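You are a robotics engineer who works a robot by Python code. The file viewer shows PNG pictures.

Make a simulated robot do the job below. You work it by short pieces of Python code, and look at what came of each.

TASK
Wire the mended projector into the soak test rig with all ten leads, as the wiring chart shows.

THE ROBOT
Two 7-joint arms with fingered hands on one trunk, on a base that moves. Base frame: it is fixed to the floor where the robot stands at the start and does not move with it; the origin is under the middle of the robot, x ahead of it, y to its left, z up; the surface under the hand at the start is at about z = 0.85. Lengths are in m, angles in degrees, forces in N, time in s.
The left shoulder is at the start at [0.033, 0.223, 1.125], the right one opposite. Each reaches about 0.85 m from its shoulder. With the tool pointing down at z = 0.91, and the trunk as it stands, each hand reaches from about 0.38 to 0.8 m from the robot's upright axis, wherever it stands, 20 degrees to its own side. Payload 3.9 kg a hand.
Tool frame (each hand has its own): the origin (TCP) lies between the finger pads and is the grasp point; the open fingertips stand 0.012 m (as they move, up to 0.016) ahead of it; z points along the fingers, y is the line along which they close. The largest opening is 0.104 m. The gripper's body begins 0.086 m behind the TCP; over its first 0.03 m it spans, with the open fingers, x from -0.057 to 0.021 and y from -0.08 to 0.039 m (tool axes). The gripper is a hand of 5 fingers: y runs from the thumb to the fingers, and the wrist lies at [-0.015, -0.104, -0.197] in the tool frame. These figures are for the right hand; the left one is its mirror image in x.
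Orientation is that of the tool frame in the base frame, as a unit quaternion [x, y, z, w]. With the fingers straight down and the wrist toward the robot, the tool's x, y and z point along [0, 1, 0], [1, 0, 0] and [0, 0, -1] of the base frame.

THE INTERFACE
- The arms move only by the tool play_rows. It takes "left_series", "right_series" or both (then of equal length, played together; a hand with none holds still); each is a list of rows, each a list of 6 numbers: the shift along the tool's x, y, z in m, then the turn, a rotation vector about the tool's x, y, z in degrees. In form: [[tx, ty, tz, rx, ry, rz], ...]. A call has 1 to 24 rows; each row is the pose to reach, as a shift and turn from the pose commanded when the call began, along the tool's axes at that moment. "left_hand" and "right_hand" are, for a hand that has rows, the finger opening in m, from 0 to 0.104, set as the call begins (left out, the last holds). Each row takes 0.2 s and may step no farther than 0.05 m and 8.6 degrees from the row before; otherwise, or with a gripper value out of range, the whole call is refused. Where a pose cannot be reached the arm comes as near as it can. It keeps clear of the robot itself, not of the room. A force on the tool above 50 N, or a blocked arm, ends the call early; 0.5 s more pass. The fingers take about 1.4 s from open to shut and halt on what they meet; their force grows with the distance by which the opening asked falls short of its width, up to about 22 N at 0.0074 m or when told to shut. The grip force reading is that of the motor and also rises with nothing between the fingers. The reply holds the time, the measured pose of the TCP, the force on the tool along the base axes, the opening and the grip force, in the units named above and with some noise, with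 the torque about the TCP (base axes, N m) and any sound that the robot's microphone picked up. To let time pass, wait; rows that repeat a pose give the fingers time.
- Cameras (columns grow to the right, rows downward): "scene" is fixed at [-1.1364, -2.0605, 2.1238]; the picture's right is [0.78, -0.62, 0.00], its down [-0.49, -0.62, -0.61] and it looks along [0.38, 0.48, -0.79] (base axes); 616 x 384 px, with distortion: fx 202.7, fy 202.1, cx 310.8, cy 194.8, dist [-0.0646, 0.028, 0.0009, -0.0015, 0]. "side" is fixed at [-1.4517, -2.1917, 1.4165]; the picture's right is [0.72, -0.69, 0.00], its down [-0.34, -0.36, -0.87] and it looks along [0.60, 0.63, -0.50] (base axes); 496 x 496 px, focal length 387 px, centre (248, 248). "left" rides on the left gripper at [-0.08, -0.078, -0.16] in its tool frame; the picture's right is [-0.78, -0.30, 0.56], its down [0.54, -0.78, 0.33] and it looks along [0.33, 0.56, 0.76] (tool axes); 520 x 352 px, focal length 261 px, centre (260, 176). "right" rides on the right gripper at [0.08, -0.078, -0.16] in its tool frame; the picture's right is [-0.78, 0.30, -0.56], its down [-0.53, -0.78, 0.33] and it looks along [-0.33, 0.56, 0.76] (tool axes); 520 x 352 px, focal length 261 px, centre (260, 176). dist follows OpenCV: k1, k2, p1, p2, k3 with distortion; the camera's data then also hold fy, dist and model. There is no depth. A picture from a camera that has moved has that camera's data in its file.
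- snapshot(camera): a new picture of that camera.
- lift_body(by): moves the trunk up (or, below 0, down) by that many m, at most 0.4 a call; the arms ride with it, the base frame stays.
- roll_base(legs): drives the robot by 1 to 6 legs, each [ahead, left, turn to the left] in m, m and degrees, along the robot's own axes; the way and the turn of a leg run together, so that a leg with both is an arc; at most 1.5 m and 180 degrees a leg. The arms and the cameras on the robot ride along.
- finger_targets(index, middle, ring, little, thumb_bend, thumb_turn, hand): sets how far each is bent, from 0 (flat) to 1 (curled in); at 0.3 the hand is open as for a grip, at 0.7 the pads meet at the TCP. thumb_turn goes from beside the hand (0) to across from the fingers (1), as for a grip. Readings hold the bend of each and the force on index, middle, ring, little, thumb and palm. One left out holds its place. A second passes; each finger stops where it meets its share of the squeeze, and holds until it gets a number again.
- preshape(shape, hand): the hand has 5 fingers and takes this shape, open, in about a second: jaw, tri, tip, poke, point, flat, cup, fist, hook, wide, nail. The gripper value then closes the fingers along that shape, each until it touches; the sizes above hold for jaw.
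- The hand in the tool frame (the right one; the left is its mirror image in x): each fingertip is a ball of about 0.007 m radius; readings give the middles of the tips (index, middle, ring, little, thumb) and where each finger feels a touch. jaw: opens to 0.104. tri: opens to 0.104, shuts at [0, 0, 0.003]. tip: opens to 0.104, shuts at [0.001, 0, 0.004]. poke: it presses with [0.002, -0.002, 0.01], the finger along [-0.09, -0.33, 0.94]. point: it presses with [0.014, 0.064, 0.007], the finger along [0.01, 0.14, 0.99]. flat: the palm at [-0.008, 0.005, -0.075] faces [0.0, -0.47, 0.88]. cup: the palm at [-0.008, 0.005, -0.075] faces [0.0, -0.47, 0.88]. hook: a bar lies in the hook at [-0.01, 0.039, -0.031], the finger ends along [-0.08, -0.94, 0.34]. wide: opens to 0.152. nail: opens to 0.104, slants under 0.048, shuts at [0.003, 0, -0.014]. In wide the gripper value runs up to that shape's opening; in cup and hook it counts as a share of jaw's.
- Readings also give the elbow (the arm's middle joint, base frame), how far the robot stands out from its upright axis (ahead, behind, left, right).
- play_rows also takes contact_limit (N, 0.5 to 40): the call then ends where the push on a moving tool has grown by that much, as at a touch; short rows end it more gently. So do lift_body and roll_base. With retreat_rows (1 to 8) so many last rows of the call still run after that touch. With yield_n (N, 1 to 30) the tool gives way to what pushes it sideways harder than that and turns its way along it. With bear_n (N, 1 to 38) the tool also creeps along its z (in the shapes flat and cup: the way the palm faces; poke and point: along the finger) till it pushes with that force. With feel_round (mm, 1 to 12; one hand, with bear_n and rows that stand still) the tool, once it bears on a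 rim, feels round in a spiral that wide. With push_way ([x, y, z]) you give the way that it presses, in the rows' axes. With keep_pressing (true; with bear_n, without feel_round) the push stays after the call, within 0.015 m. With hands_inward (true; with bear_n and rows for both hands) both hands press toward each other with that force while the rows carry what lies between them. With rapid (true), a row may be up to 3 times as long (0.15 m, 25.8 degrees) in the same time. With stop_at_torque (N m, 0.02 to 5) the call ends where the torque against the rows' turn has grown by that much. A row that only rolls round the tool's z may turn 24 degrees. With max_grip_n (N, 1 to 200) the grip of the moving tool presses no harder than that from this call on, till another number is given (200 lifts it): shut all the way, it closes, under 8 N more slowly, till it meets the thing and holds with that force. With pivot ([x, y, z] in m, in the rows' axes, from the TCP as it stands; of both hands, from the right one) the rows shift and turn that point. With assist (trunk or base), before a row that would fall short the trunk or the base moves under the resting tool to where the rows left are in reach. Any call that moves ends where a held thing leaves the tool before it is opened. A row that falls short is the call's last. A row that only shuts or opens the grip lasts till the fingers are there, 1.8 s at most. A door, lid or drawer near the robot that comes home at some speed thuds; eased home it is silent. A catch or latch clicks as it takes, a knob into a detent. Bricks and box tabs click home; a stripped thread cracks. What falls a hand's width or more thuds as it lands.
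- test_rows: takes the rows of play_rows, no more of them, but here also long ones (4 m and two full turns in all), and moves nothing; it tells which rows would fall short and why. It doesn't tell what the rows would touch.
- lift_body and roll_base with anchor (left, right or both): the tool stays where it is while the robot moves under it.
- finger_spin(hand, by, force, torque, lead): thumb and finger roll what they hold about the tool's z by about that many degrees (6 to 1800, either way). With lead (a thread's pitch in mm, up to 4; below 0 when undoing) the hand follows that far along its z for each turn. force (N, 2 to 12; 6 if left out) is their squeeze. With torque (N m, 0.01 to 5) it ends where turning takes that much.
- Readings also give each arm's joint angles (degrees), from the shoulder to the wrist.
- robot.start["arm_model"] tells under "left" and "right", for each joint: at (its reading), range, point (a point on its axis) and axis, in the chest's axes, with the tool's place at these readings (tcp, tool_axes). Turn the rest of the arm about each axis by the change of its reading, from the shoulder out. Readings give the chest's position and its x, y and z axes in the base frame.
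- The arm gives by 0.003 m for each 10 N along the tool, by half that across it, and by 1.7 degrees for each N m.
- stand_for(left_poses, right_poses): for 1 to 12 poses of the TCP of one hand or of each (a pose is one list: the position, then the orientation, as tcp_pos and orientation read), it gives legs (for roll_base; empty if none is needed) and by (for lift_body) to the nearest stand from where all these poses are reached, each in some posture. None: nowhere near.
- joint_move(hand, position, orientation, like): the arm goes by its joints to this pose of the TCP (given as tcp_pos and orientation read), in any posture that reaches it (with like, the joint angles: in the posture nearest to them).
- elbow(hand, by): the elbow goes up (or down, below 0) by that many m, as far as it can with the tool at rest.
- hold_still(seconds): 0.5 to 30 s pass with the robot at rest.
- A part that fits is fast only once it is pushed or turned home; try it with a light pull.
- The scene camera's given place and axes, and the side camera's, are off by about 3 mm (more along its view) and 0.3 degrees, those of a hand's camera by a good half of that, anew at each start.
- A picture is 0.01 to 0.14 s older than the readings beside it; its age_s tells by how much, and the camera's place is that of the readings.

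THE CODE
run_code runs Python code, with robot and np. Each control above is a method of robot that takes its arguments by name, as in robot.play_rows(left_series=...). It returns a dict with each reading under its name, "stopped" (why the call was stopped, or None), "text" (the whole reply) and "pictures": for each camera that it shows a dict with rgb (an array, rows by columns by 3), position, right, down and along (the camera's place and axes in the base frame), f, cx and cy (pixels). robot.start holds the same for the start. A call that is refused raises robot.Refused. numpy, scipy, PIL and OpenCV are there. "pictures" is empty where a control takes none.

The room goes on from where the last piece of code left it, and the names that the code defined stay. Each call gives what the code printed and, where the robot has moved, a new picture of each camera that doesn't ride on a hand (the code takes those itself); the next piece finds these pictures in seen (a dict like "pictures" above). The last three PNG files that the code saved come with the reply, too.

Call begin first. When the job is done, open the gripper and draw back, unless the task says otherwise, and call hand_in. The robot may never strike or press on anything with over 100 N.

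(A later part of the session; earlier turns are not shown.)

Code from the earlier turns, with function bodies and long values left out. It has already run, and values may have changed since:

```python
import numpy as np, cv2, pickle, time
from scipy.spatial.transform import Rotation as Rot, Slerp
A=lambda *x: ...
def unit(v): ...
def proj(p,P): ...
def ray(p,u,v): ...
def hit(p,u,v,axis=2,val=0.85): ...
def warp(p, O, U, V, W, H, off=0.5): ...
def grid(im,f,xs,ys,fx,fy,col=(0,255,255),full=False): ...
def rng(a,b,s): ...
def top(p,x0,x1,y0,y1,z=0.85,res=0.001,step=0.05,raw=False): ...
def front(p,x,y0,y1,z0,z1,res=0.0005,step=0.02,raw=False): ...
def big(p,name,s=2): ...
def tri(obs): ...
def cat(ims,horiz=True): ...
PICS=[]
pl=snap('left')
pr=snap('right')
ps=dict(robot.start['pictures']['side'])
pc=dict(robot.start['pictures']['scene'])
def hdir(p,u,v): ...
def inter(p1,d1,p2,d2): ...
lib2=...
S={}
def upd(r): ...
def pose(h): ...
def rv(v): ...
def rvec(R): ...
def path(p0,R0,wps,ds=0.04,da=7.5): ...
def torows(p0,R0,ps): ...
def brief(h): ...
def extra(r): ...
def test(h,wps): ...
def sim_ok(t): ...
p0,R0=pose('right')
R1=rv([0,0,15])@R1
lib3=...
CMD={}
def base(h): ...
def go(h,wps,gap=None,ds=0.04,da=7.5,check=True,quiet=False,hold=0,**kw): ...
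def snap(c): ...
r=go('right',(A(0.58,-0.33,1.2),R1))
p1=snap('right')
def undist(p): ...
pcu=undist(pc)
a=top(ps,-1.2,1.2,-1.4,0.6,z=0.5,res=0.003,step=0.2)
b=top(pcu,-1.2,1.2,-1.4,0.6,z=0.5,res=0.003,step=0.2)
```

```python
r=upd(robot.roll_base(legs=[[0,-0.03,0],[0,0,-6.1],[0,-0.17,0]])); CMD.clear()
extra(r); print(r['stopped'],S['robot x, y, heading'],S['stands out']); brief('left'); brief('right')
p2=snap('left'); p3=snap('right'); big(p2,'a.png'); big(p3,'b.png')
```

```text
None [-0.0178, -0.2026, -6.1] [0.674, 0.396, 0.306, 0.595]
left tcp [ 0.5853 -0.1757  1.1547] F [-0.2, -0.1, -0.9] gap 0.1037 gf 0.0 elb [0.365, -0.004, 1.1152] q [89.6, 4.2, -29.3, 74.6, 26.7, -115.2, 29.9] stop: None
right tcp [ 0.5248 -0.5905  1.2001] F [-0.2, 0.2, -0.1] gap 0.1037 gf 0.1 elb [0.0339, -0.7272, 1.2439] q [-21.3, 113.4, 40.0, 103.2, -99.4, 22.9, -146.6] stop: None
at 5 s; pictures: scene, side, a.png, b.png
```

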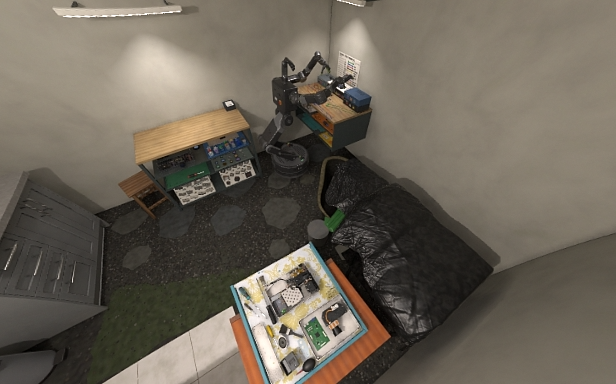

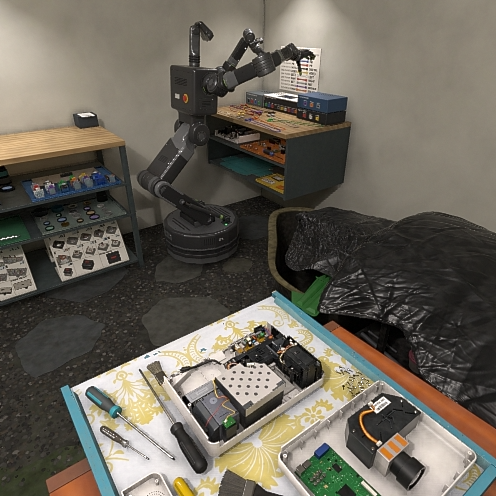

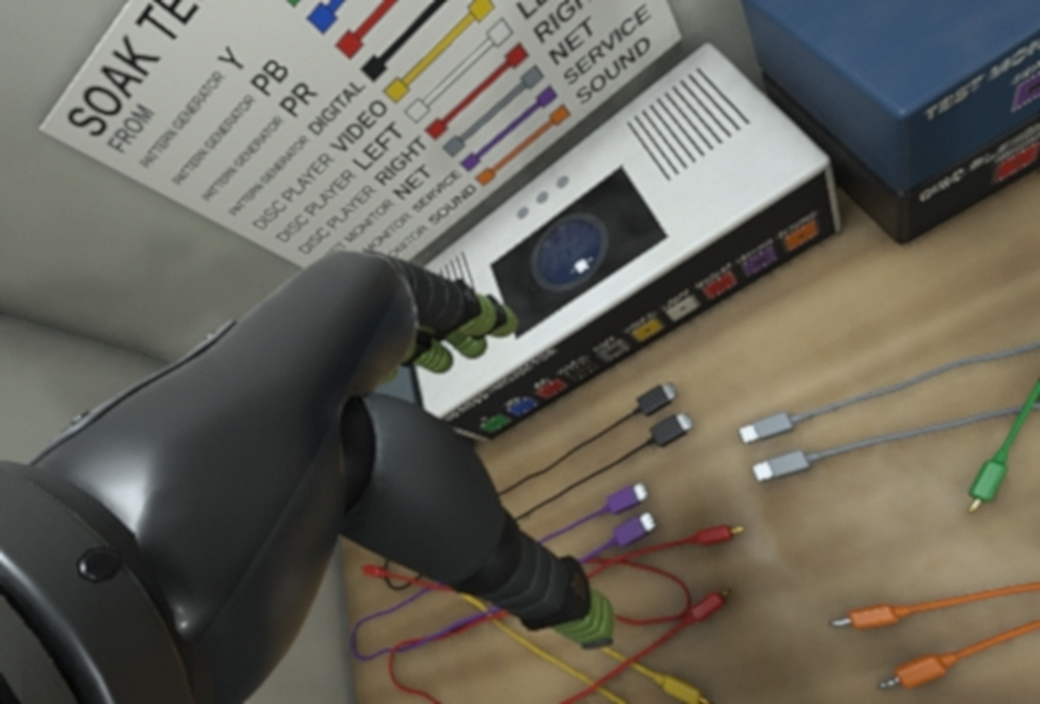

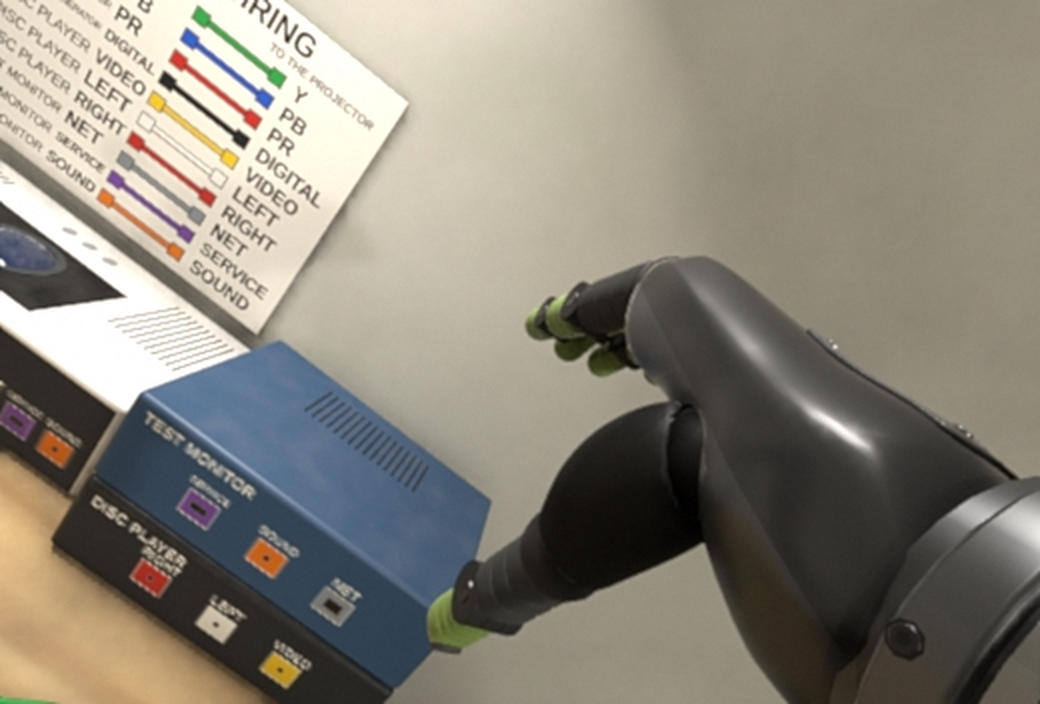

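```python
lib4 = r'''
TH=6.3
WB=rv([0,0,TH])   # base -> bench frame
def pose(h): return WB@A(S[h+'_tcp_pos']),WB@Rot.from_quat(S[h+'_orientation']).as_matrix()
def force(h): return WB@A(S[h+'_force'])
def torque(h): return WB@A(S[h+'_torque'])
def brief(h):
    p,R=pose(h)
    print(h,'tcp',p,'F',force(h).round(1),'gap',S[h+'_finger_gap'],'gf',S[h+'_gripper_force'],'ff',S[h+'_finger forces'],'elb',(WB@A(S[h+'_elbow'])).round(2),'q',S[h+'_joint angles'],'stop:',S.get('stopped'))
def toW(p):
    p=dict(p)
    for k in ['position','right','down','along']: p[k]=WB@np.array(p[k],float)
    return p
def snap(c):
    r=robot.snapshot(camera=c); p=toW(r['pictures'][c])
    p['cam']=c
    p['L']=pose('left'); p['Rr']=pose('right')
    PICS.append(p); p['id']=len(PICS)-1
    return p
AM=robot.start['arm_model']
def chest():
    return WB@A(S['chest position']), WB@A(S['chest axes']).T
def fk(h,q,ch=None):
    m=AM[h]; c,C=ch or chest()
    R=C.copy(); t=c.copy(); pts=[];axs=[]
    for i in range(7):
        a=unit(m['axis'][i]); o=A(m['point'][i])
        pts.append(R@o+t); axs.append(R@a)
        Ri=rv(a*(q[i]-m['at'][i]))
        t=t+R@(o-Ri@o); R=R@Ri
    T=Rot.from_matrix(A(m['tool_axes']).T).as_matrix()
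    return R@A(m['tcp'])+t, R@T, np.array(pts), np.array(axs)
def ik(h,p,R,q0,ch=None,it=60,margin=3):
    m=AM[h]; lo=A(m['range'])[:,0]+margin; hi=A(m['range'])[:,1]-margin
    q=np.clip(A(q0),lo,hi)
    for _ in range(it):
        pp,RR,pts,axs=fk(h,q,ch)
        e=np.r_[p-pp,0.3*np.radians(rvec(R@RR.T))]
        if np.linalg.norm(e)<2e-4: break
        J=np.r_[np.cross(axs,pp-pts).T,0.3*axs.T]
        free=np.ones(7,bool)
        for _2 in range(3):
            Jf=J*free
            dq=np.degrees(Jf.T@np.linalg.solve(Jf@Jf.T+1e-4*np.eye(6),e))
            bad=((q<=lo+1e-6)&(dq<0))|((q>=hi-1e-6)&(dq>0))
            if not bad.any(): break
            free&=~bad
        s=np.abs(dq).max()
        if s>20: dq*=20/s
        q=np.clip(q+dq,lo,hi)
    return q,np.linalg.norm(e)
def marg(h,q):
    r=A(AM[h]['range']); return np.minimum(q-r[:,0],r[:,1]-q).min()
def iks(h,p,R,n=30,ch=None,seed=0):
    g=np.random.default_rng(seed); r=A(AM[h]['range']); out=[]
    for i in range(n):
        q,e=ik(h,p,R,g.uniform(r[:,0],r[:,1]),ch,it=40)
        if e<1e-3: out.append(q)
    return sorted(out,key=lambda q:-marg(h,q))
def jm(h,p,R,like=None):
    k={} if like is None else {'like':[float(a) for a in like]}
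    r=upd(robot.joint_move(hand=h,position=[float(a) for a in WB.T@A(p)],orientation=[float(a) for a in Rot.from_matrix(WB.T@R).as_quat()],**k))
    extra(r); CMD.pop(h,None); brief(h); return r
def extra(r):
    keys=('clock','left_','right_','trunk travel','robot x','stands out','chest ','right joints allow','left joints allow')
    ex=[l for l in r['text'].split('\n') if not l.startswith(keys)]
    if ex: print('  >>',' | '.join(ex))
RD=np.array([[0,1,0],[1,0,0],[0,0,-1.]])  # fingers down, wrist to robot
CAMT={'right':(A(0.08,-0.078,-0.16),A(-0.78,0.30,-0.56),A(-0.53,-0.78,0.33),A(-0.33,0.56,0.76)),
      'left':(A(-0.08,-0.078,-0.16),A(-0.78,-0.30,0.56),A(0.54,-0.78,0.33),A(0.33,0.56,0.76))}
'''
open('lib4.py','w').write(lib4); exec(lib4)
for i in range(len(PICS)):
    q=toW(PICS[i]); PICS[i].update(q)
ps=toW(ps); pcu=toW(pcu)
for h in ['left','right']:
    a=fk(h,S[h+'_joint angles']); print(a[0],pose(h)[0],rvec(a[1]@pose(h)[1].T)); print(a[2])
    # wrist in tool frame
    print('pts in tool',((a[2]-a[0])@a[1])[4:], a[3][6]@a[1])
print(chest())
# sockets from p1 (right) and pr (right) and p2(left)
for nm,o in dict(Y=[(p1,17/2,406/2),(pr,313/2,85/2),(pl,739/2,262/2),(p2,494/2,424/2)],
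                 SND=[(p1,320/2,676/2),(pr,521/2,273/2),(p2,801/2,235/2),(p3,54/2,449/2)]).items():
    print(nm,*tri(o))
cat([top(p2,0.35,0.95,-0.7,0.35),top(pr,0.35,0.95,-0.7,0.35)],False).save('a.png')
```

```text
[ 0.5999 -0.1085  1.1554] [ 0.601  -0.1104  1.1547] [-0.0787  0.0227 -0.0752]
[[ 0.0368 -0.0468  1.1251]
 [ 0.0366  0.0227  1.1251]
 [ 0.1341  0.0302  1.1165]
 [ 0.3642  0.038   1.1137]
 [ 0.4189 -0.0013  1.1859]
 [ 0.4957 -0.0938  1.3528]
 [ 0.5287 -0.0936  1.3088]]
pts in tool [[ 0.1078 -0.1806 -0.0302]
 [ 0.015  -0.1045 -0.1972]
 [ 0.0151 -0.0714 -0.1532]] [ 0.     -0.6018 -0.7986]
[ 0.5846 -0.5272  1.2028] [ 0.5864 -0.5293  1.2001] [-0.0216 -0.1559 -0.0093]
[[ 0.0379 -0.3539  1.125 ]
 [ 0.0382 -0.4234  1.1251]
 [ 0.0555 -0.5135  1.1602]
 [ 0.115  -0.7186  1.246 ]
 [ 0.208  -0.6907  1.2644]
 [ 0.3891 -0.5959  1.2868]
 [ 0.4409 -0.5818  1.2744]]
pts in tool [[-0.059  -0.2717 -0.3083]
 [-0.015  -0.1044 -0.1972]
 [-0.015  -0.0713 -0.1532]] [0.     0.6018 0.7986]
(array([-0.0013, -0.202 ,  1.1277]), array([[ 0.9966, -0.0036,  0.0818],
       [ 0.0037,  0.9999, -0.0008],
       [-0.0818,  0.0012,  0.9966]]))
Y [0.7789 0.0542 0.8852] [array([-2.7,  0.4]), array([-1.,  0.]), array([ 0.4, -2.1]), array([-0.1, -1. ])]
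SND [ 0.773  -0.2799  0.8865] [array([-1.1, -0.5]), array([-0.1,  0.9]), array([ 0. , -1.8]), array([-0.4, -0.3])]
at 5 s; pictures: a.png
```

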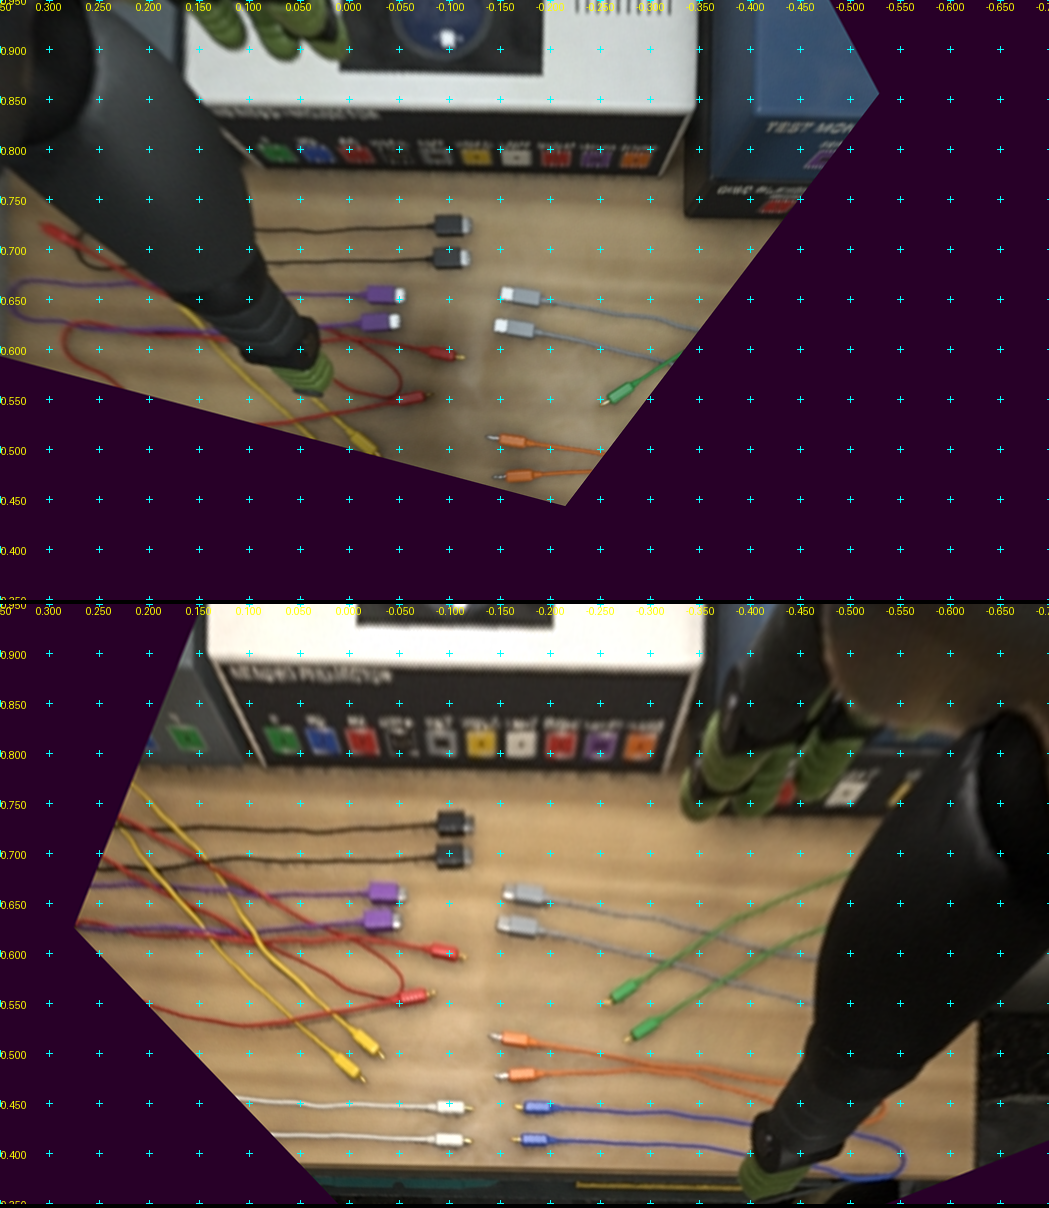

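```python
lib5 = r'''
def camR(h,look,roll=0,uv=(260,176),ref=RD):
    # tool orientation so that pixel uv looks along 'look', nearest to ref, then rolled about look
    c,rt,dn,al=CAMT[h]
    d=unit(al+rt*(uv[0]-260)/260.7+dn*(uv[1]-176)/260.7)
    d0=ref@d; look=unit(look); ax=np.cross(d0,look); s=np.linalg.norm(ax)
    R=(rv(ax/s*np.degrees(np.arctan2(s,d0@look))) if s>1e-9 else np.eye(3))@ref
    return rv(look*roll)@R
def campose(h,cpos,target,roll=0,uv=(200,140),ref=RD):
    if h=='left': uv=(520-uv[0],uv[1])
    R=camR(h,A(target)-A(cpos),roll,uv,ref)
    return A(cpos)-R@CAMT[h][0],R
def still(t=0.5):
    r=upd(robot.hold_still(seconds=t)); extra(r); return r
'''
open('lib5.py','w').write(lib5); exec(lib5)
X=[]
for i in range(8):
    still(); X.append(np.r_[pose('right')[0],rvec(pose('right')[1]@R0.T),pose('left')[0],S['robot x, y, heading']])
print(np.array(X))
P,R=campose('right',(0.5,-0.42,1.25),(0.55,-0.42,0.85))
print(P,R,test('right',(P,R)))
```

```text
[[  0.5864  -0.5309   1.2006   5.2361 -39.6556  14.5026   0.6021  -0.1116   1.1537  -0.0178  -0.2025  -6.1   ]
 [  0.5864  -0.5308   1.2006   5.3189 -39.601   14.5928   0.6022  -0.1116   1.1537  -0.0178  -0.2025  -6.1   ]
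 [  0.5864  -0.5308   1.2006   5.3189 -39.601   14.5928   0.6022  -0.1115   1.1537  -0.0178  -0.2025  -6.1   ]
 [  0.5864  -0.5308   1.2006   5.3189 -39.601   14.5928   0.6022  -0.1115   1.1537  -0.0178  -0.2025  -6.1   ]
 [  0.5864  -0.5308   1.2006   5.3189 -39.601   14.5928   0.6022  -0.1115   1.1537  -0.0178  -0.2025  -6.1   ]
 [  0.5864  -0.5308   1.2006   5.3189 -39.601   14.5928   0.6022  -0.1116   1.1537  -0.0178  -0.2025  -6.1   ]
 [  0.5864  -0.5308   1.2006   5.3189 -39.601   14.5928   0.6022  -0.1116   1.1537  -0.0178  -0.2025  -6.1   ]
 [  0.5864  -0.5308   1.2006   5.3189 -39.601   14.5928   0.6022  -0.1115   1.1537  -0.0178  -0.2025  -6.1   ]]
[ 0.4924 -0.4861  1.0666] [[ 0.0093  0.8814 -0.4723]
 [ 0.997   0.0278  0.0716]
 [ 0.0763 -0.4716 -0.8785]] every row is in reach
right fingertips at the last pose, as now bent (base frame): [[0.486, -0.533, 1.038], [0.484, -0.55, 1.036], [0.484, -0.567, 1.038], [0.489, -0.584, 1.055], [0.382, -0.531, 1.094]]
at 10 s; pictures: scene, side
```

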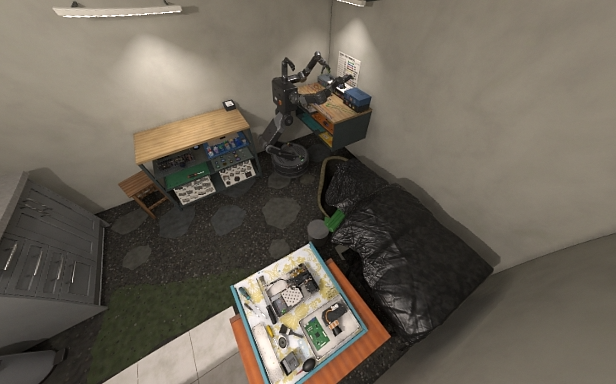

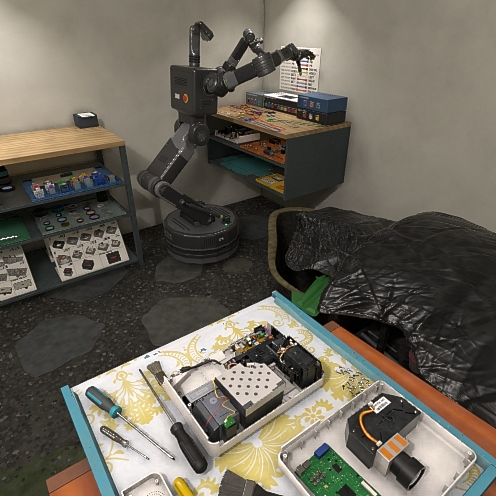

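```python
go('right',(P,R)); still()
a=snap('right'); big(a,'a.png')
top(a,0.35,0.8,-0.68,-0.05,z=0.853,res=0.0006).save('b.png')
```

```text
right tcp [ 0.4911 -0.4841  1.0656] F [-0.3 -0.7 -0.9] gap 0.1037 gf 0.1 ff [0.0, 0.0, 0.0, 0.0, 0.0, 0.1] elb [ 0.21 -0.64  1.3 ] q [-36.5, 136.5, 44.6, 85.8, -57.2, 76.3, -151.4] stop: None
at 13 s; pictures: scene, side, a.png, b.png
```

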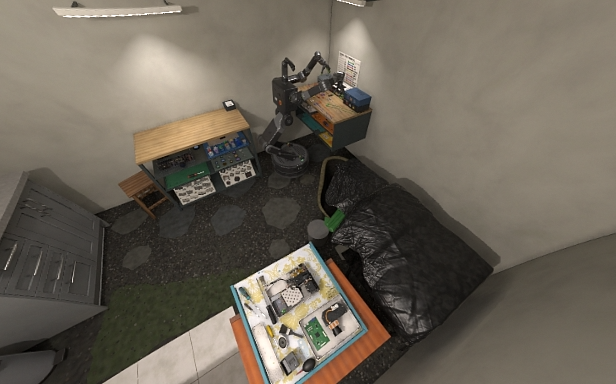

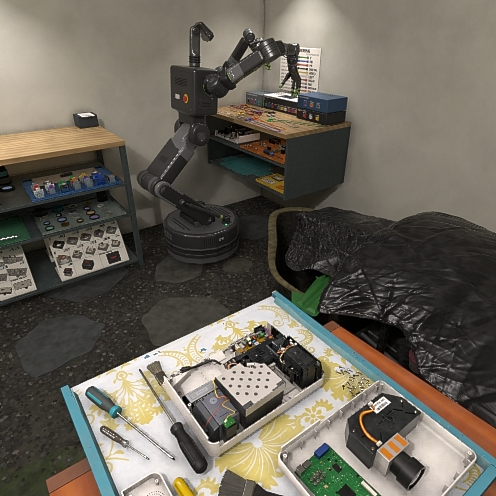

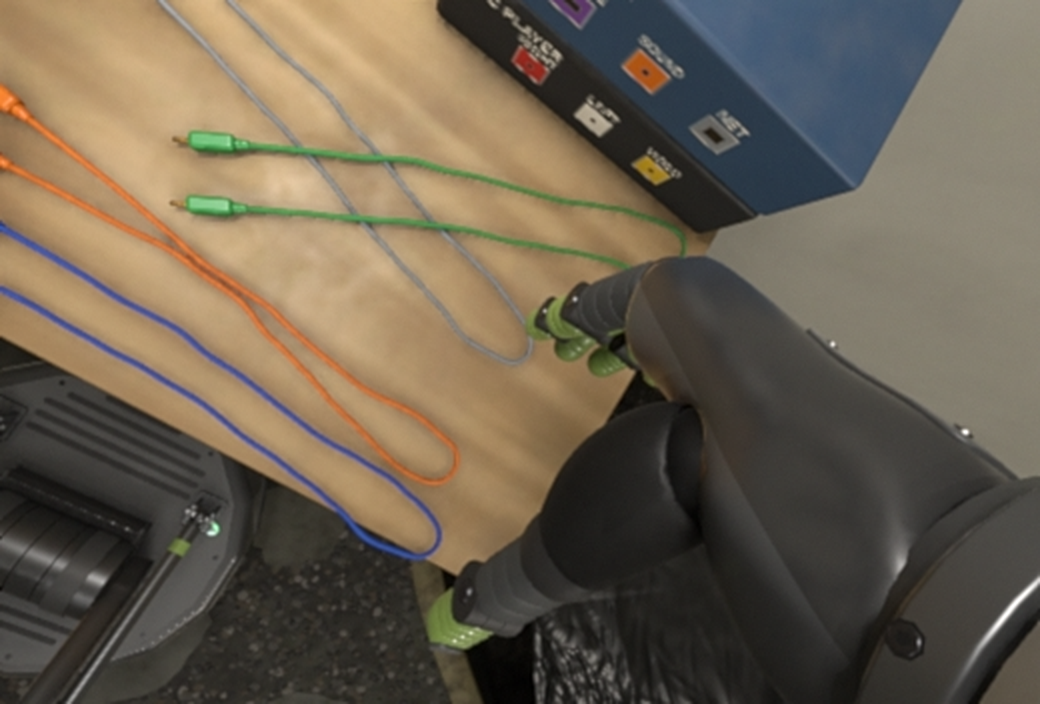

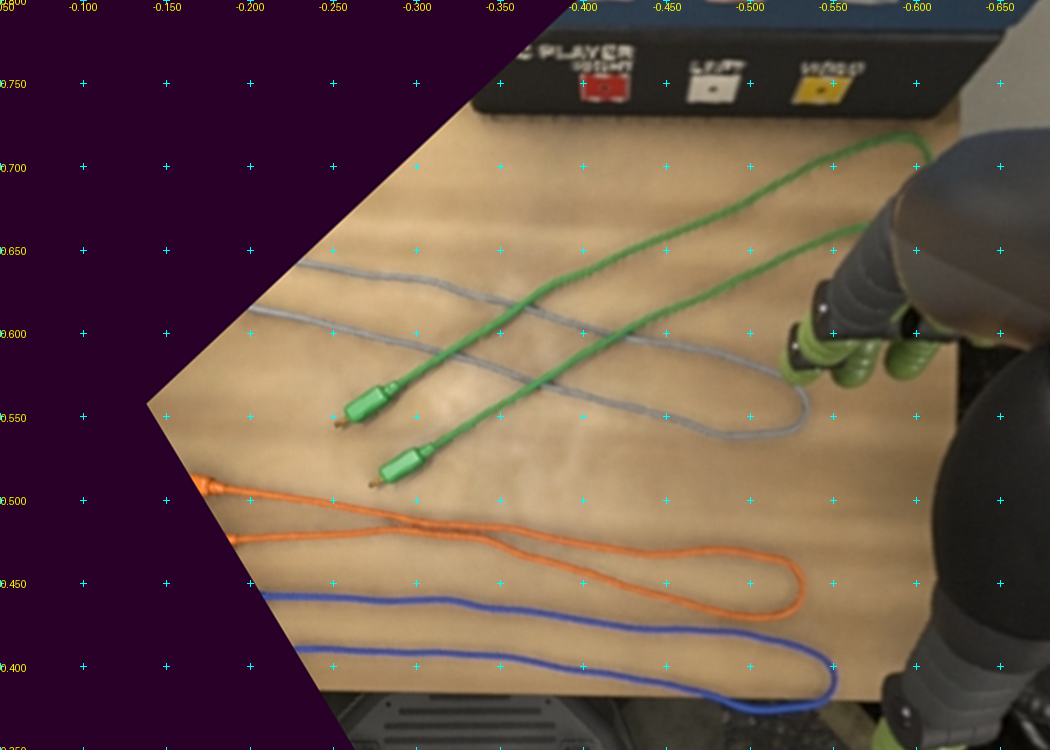

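```python
lib6 = r'''
BOXES=[(0.80,1.0,0.11,0.35,0.85,0.935),(0.776,1.0,-0.32,0.10,0.85,0.935),(0.725,1.0,-0.61,-0.33,0.85,1.01),(0.38,1.0,-0.63,0.35,0.45,0.85),
       (-2,1.2,0.35,1,0,3),(0.995,2,-3,1,0,3)]
def dist(P):
    P=np.atleast_2d(P); D=[]
    for b in BOXES:
        lo=A(b[0::2]);hi=A(b[1::2]); d=np.maximum(lo-P,P-hi)
        D.append(np.linalg.norm(np.maximum(d,0),axis=1)+np.minimum(d.max(1),0))
    return np.array(D).min(0)
def armsph(h,q,ch=None):
    p,R,pts,ax=fk(h,q,ch); s=1 if h=='right' else -1
    L=[(pts[1]+(pts[3]-pts[1])*t,0.065) for t in (0,.25,.5,.75,1)]+[(pts[3]+(pts[5]-pts[3])*t,0.06-0.012*t) for t in (.2,.4,.6,.8,1)]
    L+=[(p+R@A(-0.015*s,-0.071,-0.153),0.042),(p+R@A(-0.017*s,-0.03,-0.10),0.045),(p+R@CAMT[h][0],0.03)]
    return np.array([a for a,b in L]),np.array([b for a,b in L])
def clear(h,q,ch=None):
    P,r=armsph(h,q,ch); return (dist(P)-r).min()
def follow(h,wps,q=None,ch=None,start=None):
    # predicted joint path
    if isinstance(wps,tuple): wps=[wps]
    q=A(S[h+'_joint angles']) if q is None else q
    p0,R0=start or fk(h,q,ch)[:2]; cm=1;em=0;mm=99
    for p,R in path(p0,R0,wps):
        q,e=ik(h,p,R,q,ch,margin=1); cm=min(cm,clear(h,q,ch)); em=max(em,e); mm=min(mm,marg(h,q))
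    return q,cm,em,mm
def show(h,qs,n=8,ch=None):
    for q in qs[:n]: print(q.round(0),'marg %.0f clear %.3f'%(marg(h,q),clear(h,q,ch)),'elb',fk(h,q,ch)[2][3].round(2))
'''
open('lib6.py','w').write(lib6); exec(lib6)
PL,RL=campose('left',(0.5,0.08,1.25),(0.57,0.12,0.85))
print(PL,RL); print(test('left',(PL,RL))); print(follow('left',(PL,RL)))
show('left',iks('left',PL,RL,40),20)
```

```text
[0.4988 0.1632 1.0735] [[-0.0423  0.9035 -0.4266]
 [ 0.9989  0.0458 -0.0019]
 [ 0.0178 -0.4262 -0.9044]]
every row is in reach
left fingertips at the last pose, as now bent (base frame): [[0.563, 0.101, 1.047], [0.564, 0.118, 1.046], [0.568, 0.134, 1.05], [0.575, 0.149, 1.068], [0.458, 0.113, 1.098]]
(array([  93.223 ,   51.3925,  -54.1284,   80.9729,   75.4382, -114.    ,   25.6121]), np.float64(0.015162067288576275), np.float64(1.1935413154316662e-05), np.float64(1.0))
[ 134.   53. -119.   81.  106.  -87.   25.] marg 28 clear 0.010 elb [0.21 0.27 1.25]
[ 122.   55. -100.   81.   97.  -95.   27.] marg 20 clear 0.003 elb [0.22 0.28 1.21]
[-44. 128.  58.  81. 107. -86.  25.] marg 19 clear 0.012 elb [0.2  0.27 1.26]
[ 142.   50. -132.   81.  -67.   81. -157.] marg 15 clear 0.022 elb [0.2  0.26 1.28]
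[ 142.   49. -133.   81.  114.  -81.   23.] marg 14 clear 0.023 elb [0.2  0.26 1.28]
[140. -13. 130.  81.  49.  69. 133.] marg 10 clear 0.126 elb [ 0.27 -0.03  1.35]
[ 138.  -15.  125.   81. -126.  -72.  -49.] marg 8 clear 0.126 elb [ 0.28 -0.04  1.33]
[-28. 141.  24.  81. 130. -69.  16.] marg 6 clear 0.061 elb [0.19 0.22 1.33]
[134. -17. 118.  81.  60.  76. 128.] marg 6 clear 0.126 elb [ 0.29 -0.06  1.32]
[147.  -7. 142.  81.  35.  62. 141.] marg 5 clear 0.126 elb [ 0.25 -0.    1.37]
[  97.   53.  -61.   81.   79. -111.   26.] marg 4 clear 0.010 elb [0.25 0.28 1.14]
[  97.   53.  -60.   81.   79. -111.   26.] marg 4 clear 0.010 elb [0.25 0.27 1.14]
[  96.   53.  -59.   81. -102.  112. -154.] marg 3 clear 0.011 elb [0.25 0.27 1.14]
[  96.   53.  -59.   81. -102.  112. -154.] marg 3 clear 0.011 elb [0.25 0.27 1.14]
[ 98. -17.  62.  81. 102. 112. 123.] marg 3 clear 0.126 elb [ 0.35 -0.06  1.15]
[-26. 144.  19.  81. 135. -67.  13.] marg 3 clear 0.074 elb [0.19 0.21 1.34]
[ 126.  -20.  106.   81. -111.  -83.  -55.] marg 3 clear 0.126 elb [ 0.31 -0.07  1.28]
[127. -20. 107.  81.  69.  83. 125.] marg 3 clear 0.126 elb [ 0.31 -0.07  1.28]
[-63. 124.  88.  81.  93. -98.  27.] marg 3 clear 0.002 elb [0.22 0.28 1.2 ]
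[148.  -5. 144.  81.  32.  61. 143.] marg 3 clear 0.126 elb [0.25 0.01 1.38]
at 13 s; pictures: scene, side
```

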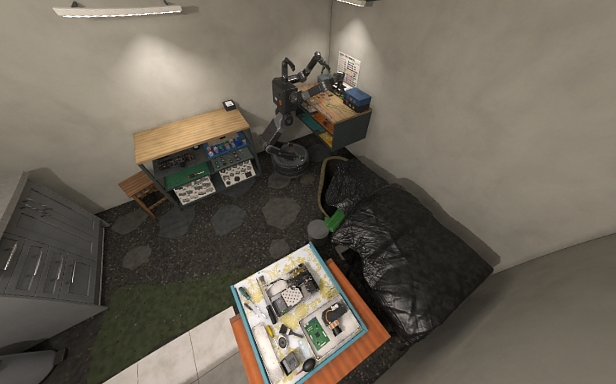

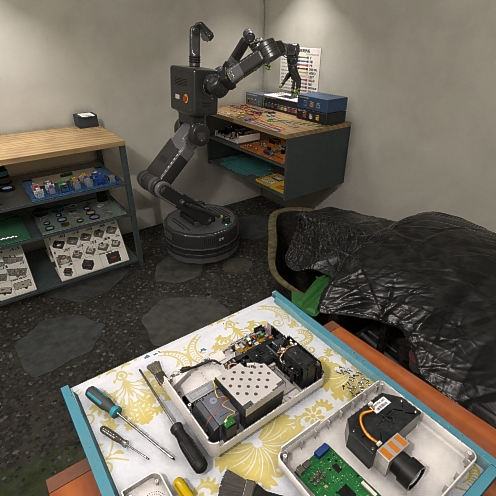

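```python
r=upd(robot.lift_body(by=0.12)); CMD.clear(); extra(r); still(); print(S['trunk travel left (down, up)'],S['stands out'],chest()); brief('left');brief('right')
PL,RL=campose('left',(0.50,0.0,1.25),(0.57,0.15,0.85))
print(PL,RL); print(test('left',(PL,RL))); print(follow('left',(PL,RL)))
```

```text
[-0.363, 0.028] [0.674, 0.324, 0.281, 0.492] (array([-0.0223, -0.2034,  1.2471]), array([[ 0.9999, -0.0036,  0.0063],
       [ 0.0036,  0.9999, -0.0012],
       [-0.0062,  0.0012,  1.    ]]))
left tcp [ 0.6018 -0.1105  1.273 ] F [-0.3  0.5  0.4] gap 0.1037 gf 0.1 ff [0.1, 0.0, 0.0, 0.0, 0.1, 0.1] elb [0.34 0.01 1.24] q [84.5, -0.5, -22.9, 68.8, 17.8, -112.7, 23.5] stop: None
right tcp [ 0.4921 -0.4847  1.188 ] F [ 0.4  0.  -0.1] gap 0.1037 gf 0.0 ff [0.1, 0.0, 0.0, 0.1, 0.1, 0.1] elb [ 0.2  -0.61  1.44] q [-40.8, 142.6, 37.2, 80.1, -50.1, 72.0, -157.0] stop: None
[0.4907 0.1226 1.0984] [[-0.1422  0.8947 -0.4235]
 [ 0.9565  0.2342  0.1737]
 [ 0.2546 -0.3804 -0.8891]]
every row is in reach
left fingertips at the last pose, as now bent (base frame): [[0.552, 0.072, 1.075], [0.552, 0.089, 1.078], [0.553, 0.105, 1.085], [0.558, 0.114, 1.107], [0.445, 0.062, 1.122]]
(array([  76.2109,   45.1627,  -55.9821,   90.6889,   57.5128, -113.7208,   37.8659]), np.float64(0.04231556566842401), np.float64(0.00017726384531679555), np.float64(1.0))
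at 16 s; pictures: scene, side
```

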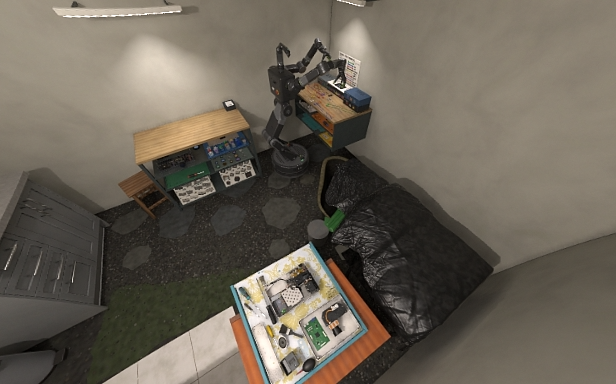

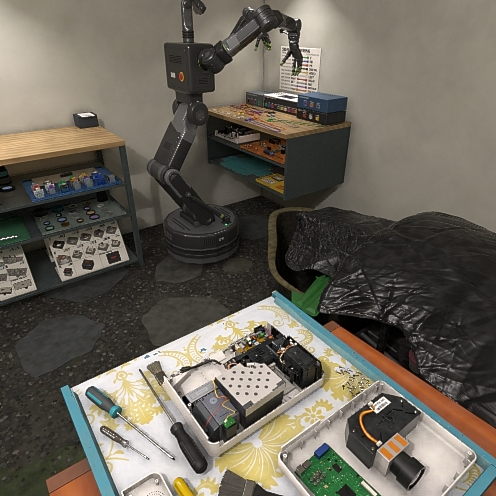

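```python
PL,RL=campose('left',(0.50,-0.04,1.25),(0.57,0.13,0.85))
print(follow('left',(PL,RL)))
p0,R0=pose('left'); mid=path(p0,R0,[(PL,RL)]); 
go('left',mid[len(mid)*2//3]); print(S['stands out'],clear('left',S['left_joint angles']))
if clear('left',S['left_joint angles'])>0.07:
    go('left',(PL,RL)); still(); print(S['stands out'],clear('left',S['left_joint angles']))
a=snap('left'); big(a,'a.png')
top(a,0.35,0.85,-0.2,0.4,z=0.853,res=0.0006).save('b.png')
```

```text
(array([  82.3013,   42.4712,  -65.018 ,   91.8528,   60.9501, -113.8497,   45.4931]), np.float64(0.05504860763169517), np.float64(0.00011976346631900754), np.float64(1.0))
left tcp [0.5163 0.039  1.1486] F [0.8 0.3 0. ] gap 0.1037 gf 0.0 ff [0.1, 0.0, 0.1, 0.0, 0.1, 0.0] elb [0.29 0.19 1.23] q [82.5, 34.6, -56.9, 89.2, 56.3, -115.5, 44.3] stop: None
[0.597, 0.322, 0.475, 0.491] 0.08859998514493847
left tcp [0.4876 0.0892 1.1071] F [ 0.3 -0.9 -0.3] gap 0.1037 gf 0.1 ff [0.1, 0.0, 0.1, 0.0, 0.1, 0.0] elb [0.26 0.24 1.24] q [84.8, 43.5, -68.9, 92.3, 63.5, -112.1, 46.9] stop: None
[0.573, 0.321, 0.512, 0.491] 0.04864814090526359
at 20 s; pictures: scene, side, a.png, b.png
```

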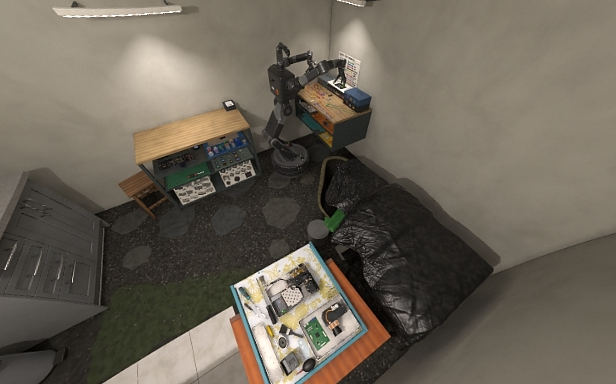

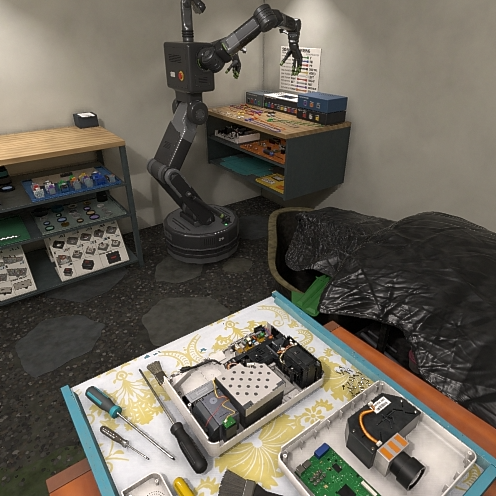

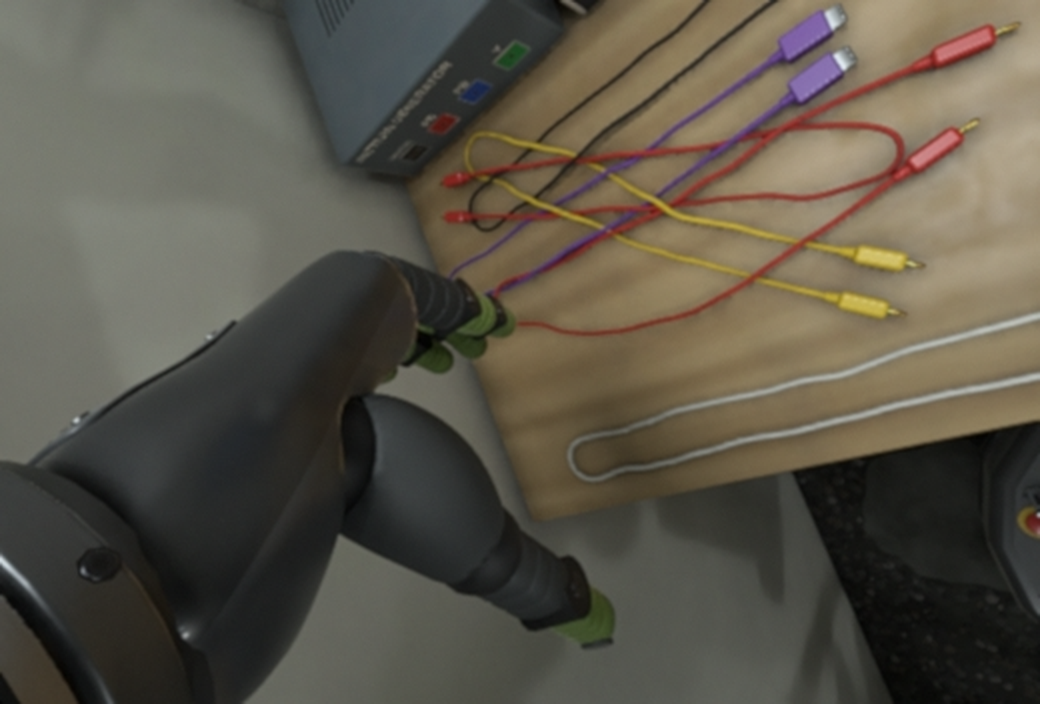

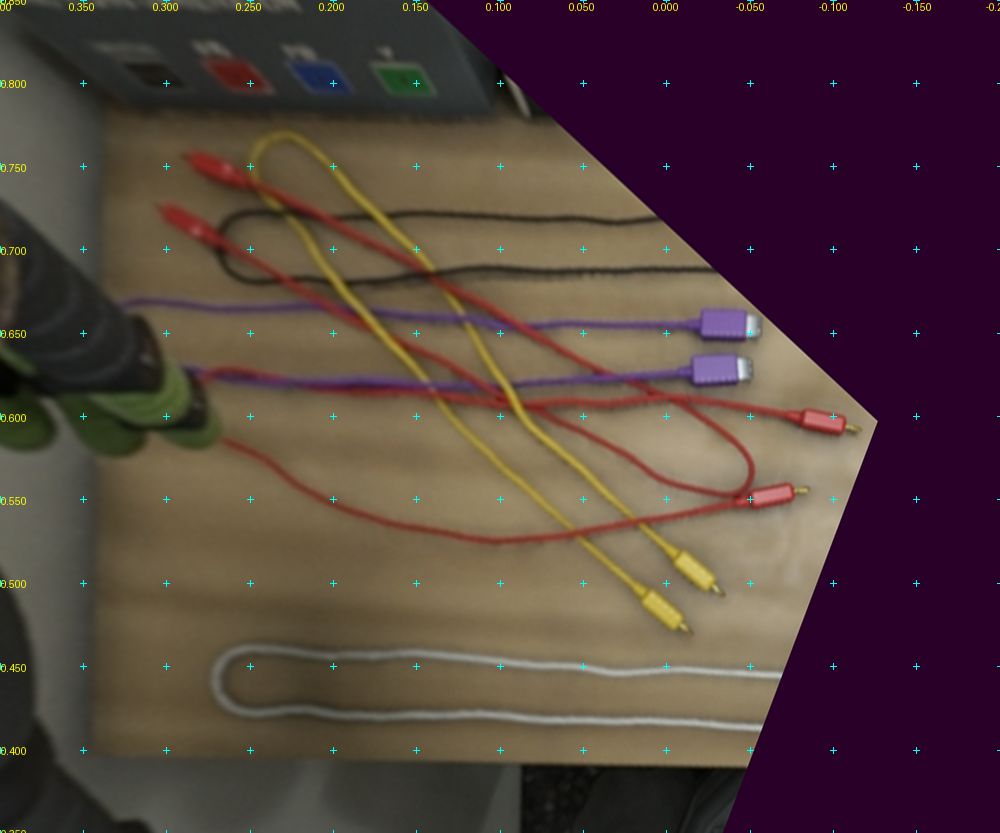

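```python
a_=np.radians(70); z=A(np.cos(a_),np.sin(a_),0); x=A(0,0,1); Rh=np.array([x,np.cross(z,x),z]).T
Ph=A(0.55,-0.08,1.03)
print(test('right',[(A(0.5,-0.35,1.1),Rh),(Ph,Rh)])); print(follow('right',[(A(0.5,-0.35,1.1),Rh),(Ph,Rh)]))
show('right',iks('right',Ph,Rh,40),8)
print(proj(a,Ph))
```

```text
right hand would fall short: row 2 (row 2: joint 1, 2 at its end (1 is at the shoulder); short by 0.243 m and 0.0 degrees; another posture of the arm reaches the last pose; with assist the robot looks for a place from which the rows are in reach)
right fingertips at the last pose, as now bent (base frame): [[0.59, -0.163, 1.037], [0.591, -0.162, 1.02], [0.589, -0.166, 1.003], [0.579, -0.182, 0.988], [0.484, -0.112, 1.031]]
(array([ -65.    ,  146.    ,   41.5098,  118.559 ,  -27.3164,  -40.8219, -134.5116]), np.float64(0.18669989653083913), np.float64(0.184614424131918), np.float64(1.0))
[ 50.  18. -80.  89. 136.  36.   8.] marg 28 clear 0.117 elb [ 0.26 -0.5   1.05]
[ 40.  15. -65.  89. 138.  28.  -8.] marg 26 clear 0.116 elb [ 0.23 -0.49  1.01]
[  80.   12. -122.   89.  -36.  -58. -139.] marg 25 clear 0.117 elb [ 0.33 -0.47  1.19]
[  81.   12. -122.   89.  -36.  -58. -138.] marg 25 clear 0.117 elb [ 0.33 -0.47  1.19]
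[  72.   16. -110.   89.  -40.  -52. -148.] marg 24 clear 0.117 elb [ 0.32 -0.49  1.15]
[ 28.   8. -49.  89. 151.  20. -36.] marg 13 clear 0.110 elb [ 0.18 -0.45  0.97]
[ 37.  13. -61.  89. -40. -26. 167.] marg 5 clear 0.114 elb [ 0.22 -0.48  1.  ]
[ 12. -19. -15.  89.  36. -23.  42.] marg 4 clear 0.111 elb [ 0.1  -0.31  0.95]
(array([506.5635,  16.1516]), np.float64(0.15367821198415224))
at 20 s; pictures: scene, side
```

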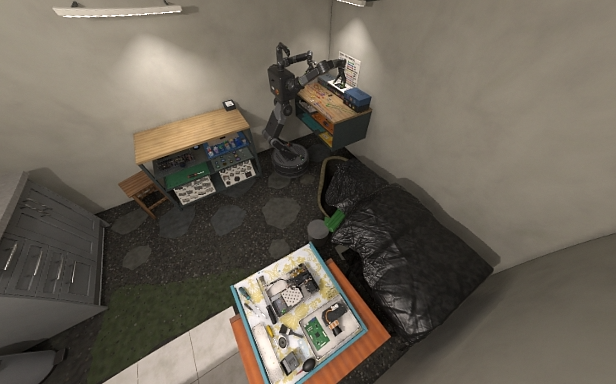

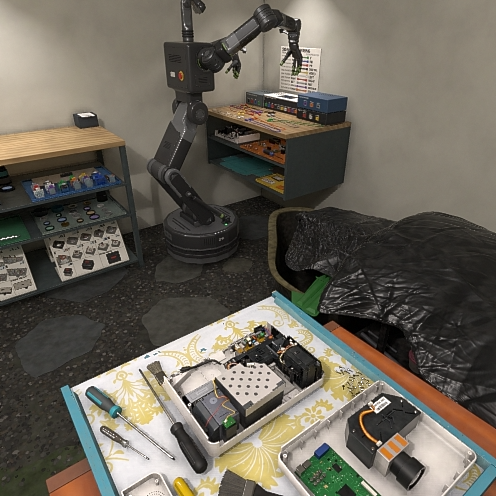

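```python
lib7 = r'''
def gripR(h,yaw=0,tilt=20,roll=0):
    # plug axis (toward its tip) horizontal at heading yaw; fingers lean forward by tilt; roll>0 brings the wrist upright
    if h=='right': R=np.array([[1,0,0],[0,-1,0],[0,0,-1.]]); s=1
    else: R=np.array([[-1,0,0],[0,1,0],[0,0,-1.]]); s=-1
    return rv([0,0,yaw])@rv([s*roll,0,0])@rv([0,-tilt,0])@R
def chat(x,y,z=1.247,hd=0): return A(x-0.026,y,z),rv([0,0,hd])
def best(h,p,R,ch,n=25,flip=None):
    g=np.random.default_rng(0); out=[]
    for i in range(n):
        q0=[g.uniform(20,150),g.uniform(0,80),g.uniform(-140,-10),g.uniform(30,110),g.uniform(-160,160),g.uniform(-110,110),g.uniform(-170,170)]
        q,e=ik(h,p,R,q0,ch,it=30)
        if e<1e-3 and q[0]>0 and q[2]<20 and (flip is None or q[5]*flip>0): out.append(q)
    return sorted(out,key=lambda q:-marg(h,q))
'''
open('lib7.py','w').write(lib7); exec(lib7)
print((gripR('right',0,20,30)@A(-0.015,-0.104,-0.197)),(gripR('left',0,20,30)@A(0.015,-0.104,-0.197)))
for h,s in (('right',1),):
  for bx in (0.2,):
    ch=chat(bx,0)
    for nm,p,R in [('pick',(0.55,-0.1,0.86),gripR(h,90*s,20)),('pick',(0.42,-0.2,0.86),gripR(h,90*s,20)),('pick',(0.65,0.0,0.86),gripR(h,90*s,20)),('mid',(0.62,-0.1,0.95),gripR(h,45*s,20))]+[('ins',(0.755,y*s,0.885),gripR(h,0,20)) for y in (0.1,0,-0.1,-0.2,-0.3,-0.4,-0.5)]:
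        for fl in (1,-1):
            qs=best(h,A(p),R,ch,16,fl)
            print(h,bx,nm,p,fl,end=' '); show(h,qs,1,ch) if qs else print('none')
```

```text
[-0.0815  0.0001  0.2079] [-0.0815 -0.0001  0.2079]
right 0.2 pick (0.55, -0.1, 0.86) 1 none
right 0.2 pick (0.55, -0.1, 0.86) -1 [ 56.  52. -99. 128.  10. -59. 106.] marg 16 clear 0.053 elb [ 0.39 -0.47  1.12]
right 0.2 pick (0.42, -0.2, 0.86) 1 none
right 0.2 pick (0.42, -0.2, 0.86) -1 none
right 0.2 pick (0.65, 0.0, 0.86) 1 [  66.   29.  -99.  105. -157.   57.  -76.] marg 7 clear 0.053 elb [ 0.48 -0.37  1.12]
right 0.2 pick (0.65, 0.0, 0.86) -1 [ 61.  30. -94. 105.  22. -59. 100.] marg 39 clear 0.053 elb [ 0.47 -0.37  1.11]
right 0.2 mid (0.62, -0.1, 0.95) 1 [  70.   34.  -94.  124. -150.  103.  -40.] marg 12 clear 0.143 elb [ 0.48 -0.39  1.15]
right 0.2 mid (0.62, -0.1, 0.95) -1 [  81.   32. -105.  124.   35.  -97.  148.] marg 18 clear 0.143 elb [ 0.5  -0.38  1.2 ]
right 0.2 ins (0.755, 0.1, 0.885) 1 none
right 0.2 ins (0.755, 0.1, 0.885) -1 none
right 0.2 ins (0.755, 0, 0.885) 1 [  74.  -11. -102.   47. -129.   99.  -20.] marg 12 clear 0.036 elb [ 0.52 -0.14  1.16]
right 0.2 ins (0.755, 0, 0.885) -1 [  76.  -12. -106.   47.   56.  -97.  162.] marg 10 clear 0.036 elb [ 0.52 -0.14  1.16]
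right 0.2 ins (0.755, -0.1, 0.885) 1 [  88.    2. -125.   68. -108.   86.  -10.] marg 22 clear 0.036 elb [ 0.54 -0.21  1.23]
right 0.2 ins (0.755, -0.1, 0.885) -1 [  78.    7. -106.   68.   54.  -97.  165.] marg 7 clear 0.036 elb [ 0.53 -0.24  1.17]
right 0.2 ins (0.755, -0.2, 0.885) 1 [  87.   19. -120.   79. -119.   87.  -13.] marg 27 clear 0.036 elb [ 0.53 -0.31  1.22]
right 0.2 ins (0.755, -0.2, 0.885) -1 [  32.   -2.  -21.   79.  -33. -103.  106.] marg 12 clear 0.036 elb [ 0.4  -0.2   0.98]
right 0.2 ins (0.755, -0.3, 0.885) 1 [  83.   34. -113.   84. -129.   85.  -21.] marg 30 clear 0.018 elb [ 0.49 -0.39  1.21]
right 0.2 ins (0.755, -0.3, 0.885) -1 [ 71.  37. -95.  84.  40. -93. 151.] marg 21 clear 0.018 elb [ 0.47 -0.4   1.16]
right 0.2 ins (0.755, -0.4, 0.885) 1 [  71.   48.  -94.   82. -141.   83.  -37.] marg 23 clear -0.025 elb [ 0.44 -0.45  1.17]
right 0.2 ins (0.755, -0.4, 0.885) -1 [ 65.  48. -84.  82.  34. -86. 140.] marg 29 clear -0.025 elb [ 0.43 -0.45  1.15]
right 0.2 ins (0.755, -0.5, 0.885) 1 [  69.   55.  -90.   75. -141.   73.  -47.] marg 23 clear -0.025 elb [ 0.4  -0.48  1.17]
right 0.2 ins (0.755, -0.5, 0.885) -1 [ 60.  54. -76.  75.  33. -76. 128.] marg 39 clear -0.025 elb [ 0.39 -0.48  1.15]
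at 20 s; pictures: none, as the robot has not moved
```

```python
Pq=A(0.52,-0.42,1.17); Rq=gripR('right',90,30)
qs=best('right',Pq,Rq,None,20,-1); show('right',qs,3)
jm('right',Pq,Rq,like=qs[0])
print(test('right',[(A(0.52,-0.3,1.08),Rh),(Ph,Rh)])); print(follow('right',[(A(0.52,-0.3,1.08),Rh),(Ph,Rh)]))
```

```text
[ 66.  56. -41. 104.  77. -74.  50.] marg 40 clear 0.290 elb [ 0.2  -0.69  1.19]
[109.  64. -99. 104.  94. -49.  52.] marg 40 clear 0.290 elb [ 0.17 -0.71  1.3 ]
[ 56.  46. -23. 104.  69. -86.  46.] marg 29 clear 0.263 elb [ 0.22 -0.65  1.14]
right tcp [ 0.5208 -0.4197  1.1695] F [-0.3  0.3 -0.6] gap 0.1038 gf 0.1 ff [0.1, 0.1, 0.1, 0.0, 0.0, 0.0] elb [ 0.2  -0.68  1.18] q [65.8, 55.2, -40.6, 103.7, 76.7, -74.9, 50.0] stop: None
every row is in reach
right fingertips at the last pose, as now bent (base frame): [[0.59, -0.163, 1.037], [0.591, -0.162, 1.02], [0.59, -0.166, 1.003], [0.579, -0.182, 0.988], [0.485, -0.112, 1.031]]
(array([ 17.8957,  -5.4082, -29.4335,  89.1397,  10.7872, -17.1691,  83.7978]), np.float64(0.10753676543060703), np.float64(4.426014028761966e-05), np.float64(17.591781927983444))
at 26 s; pictures: scene, side
```

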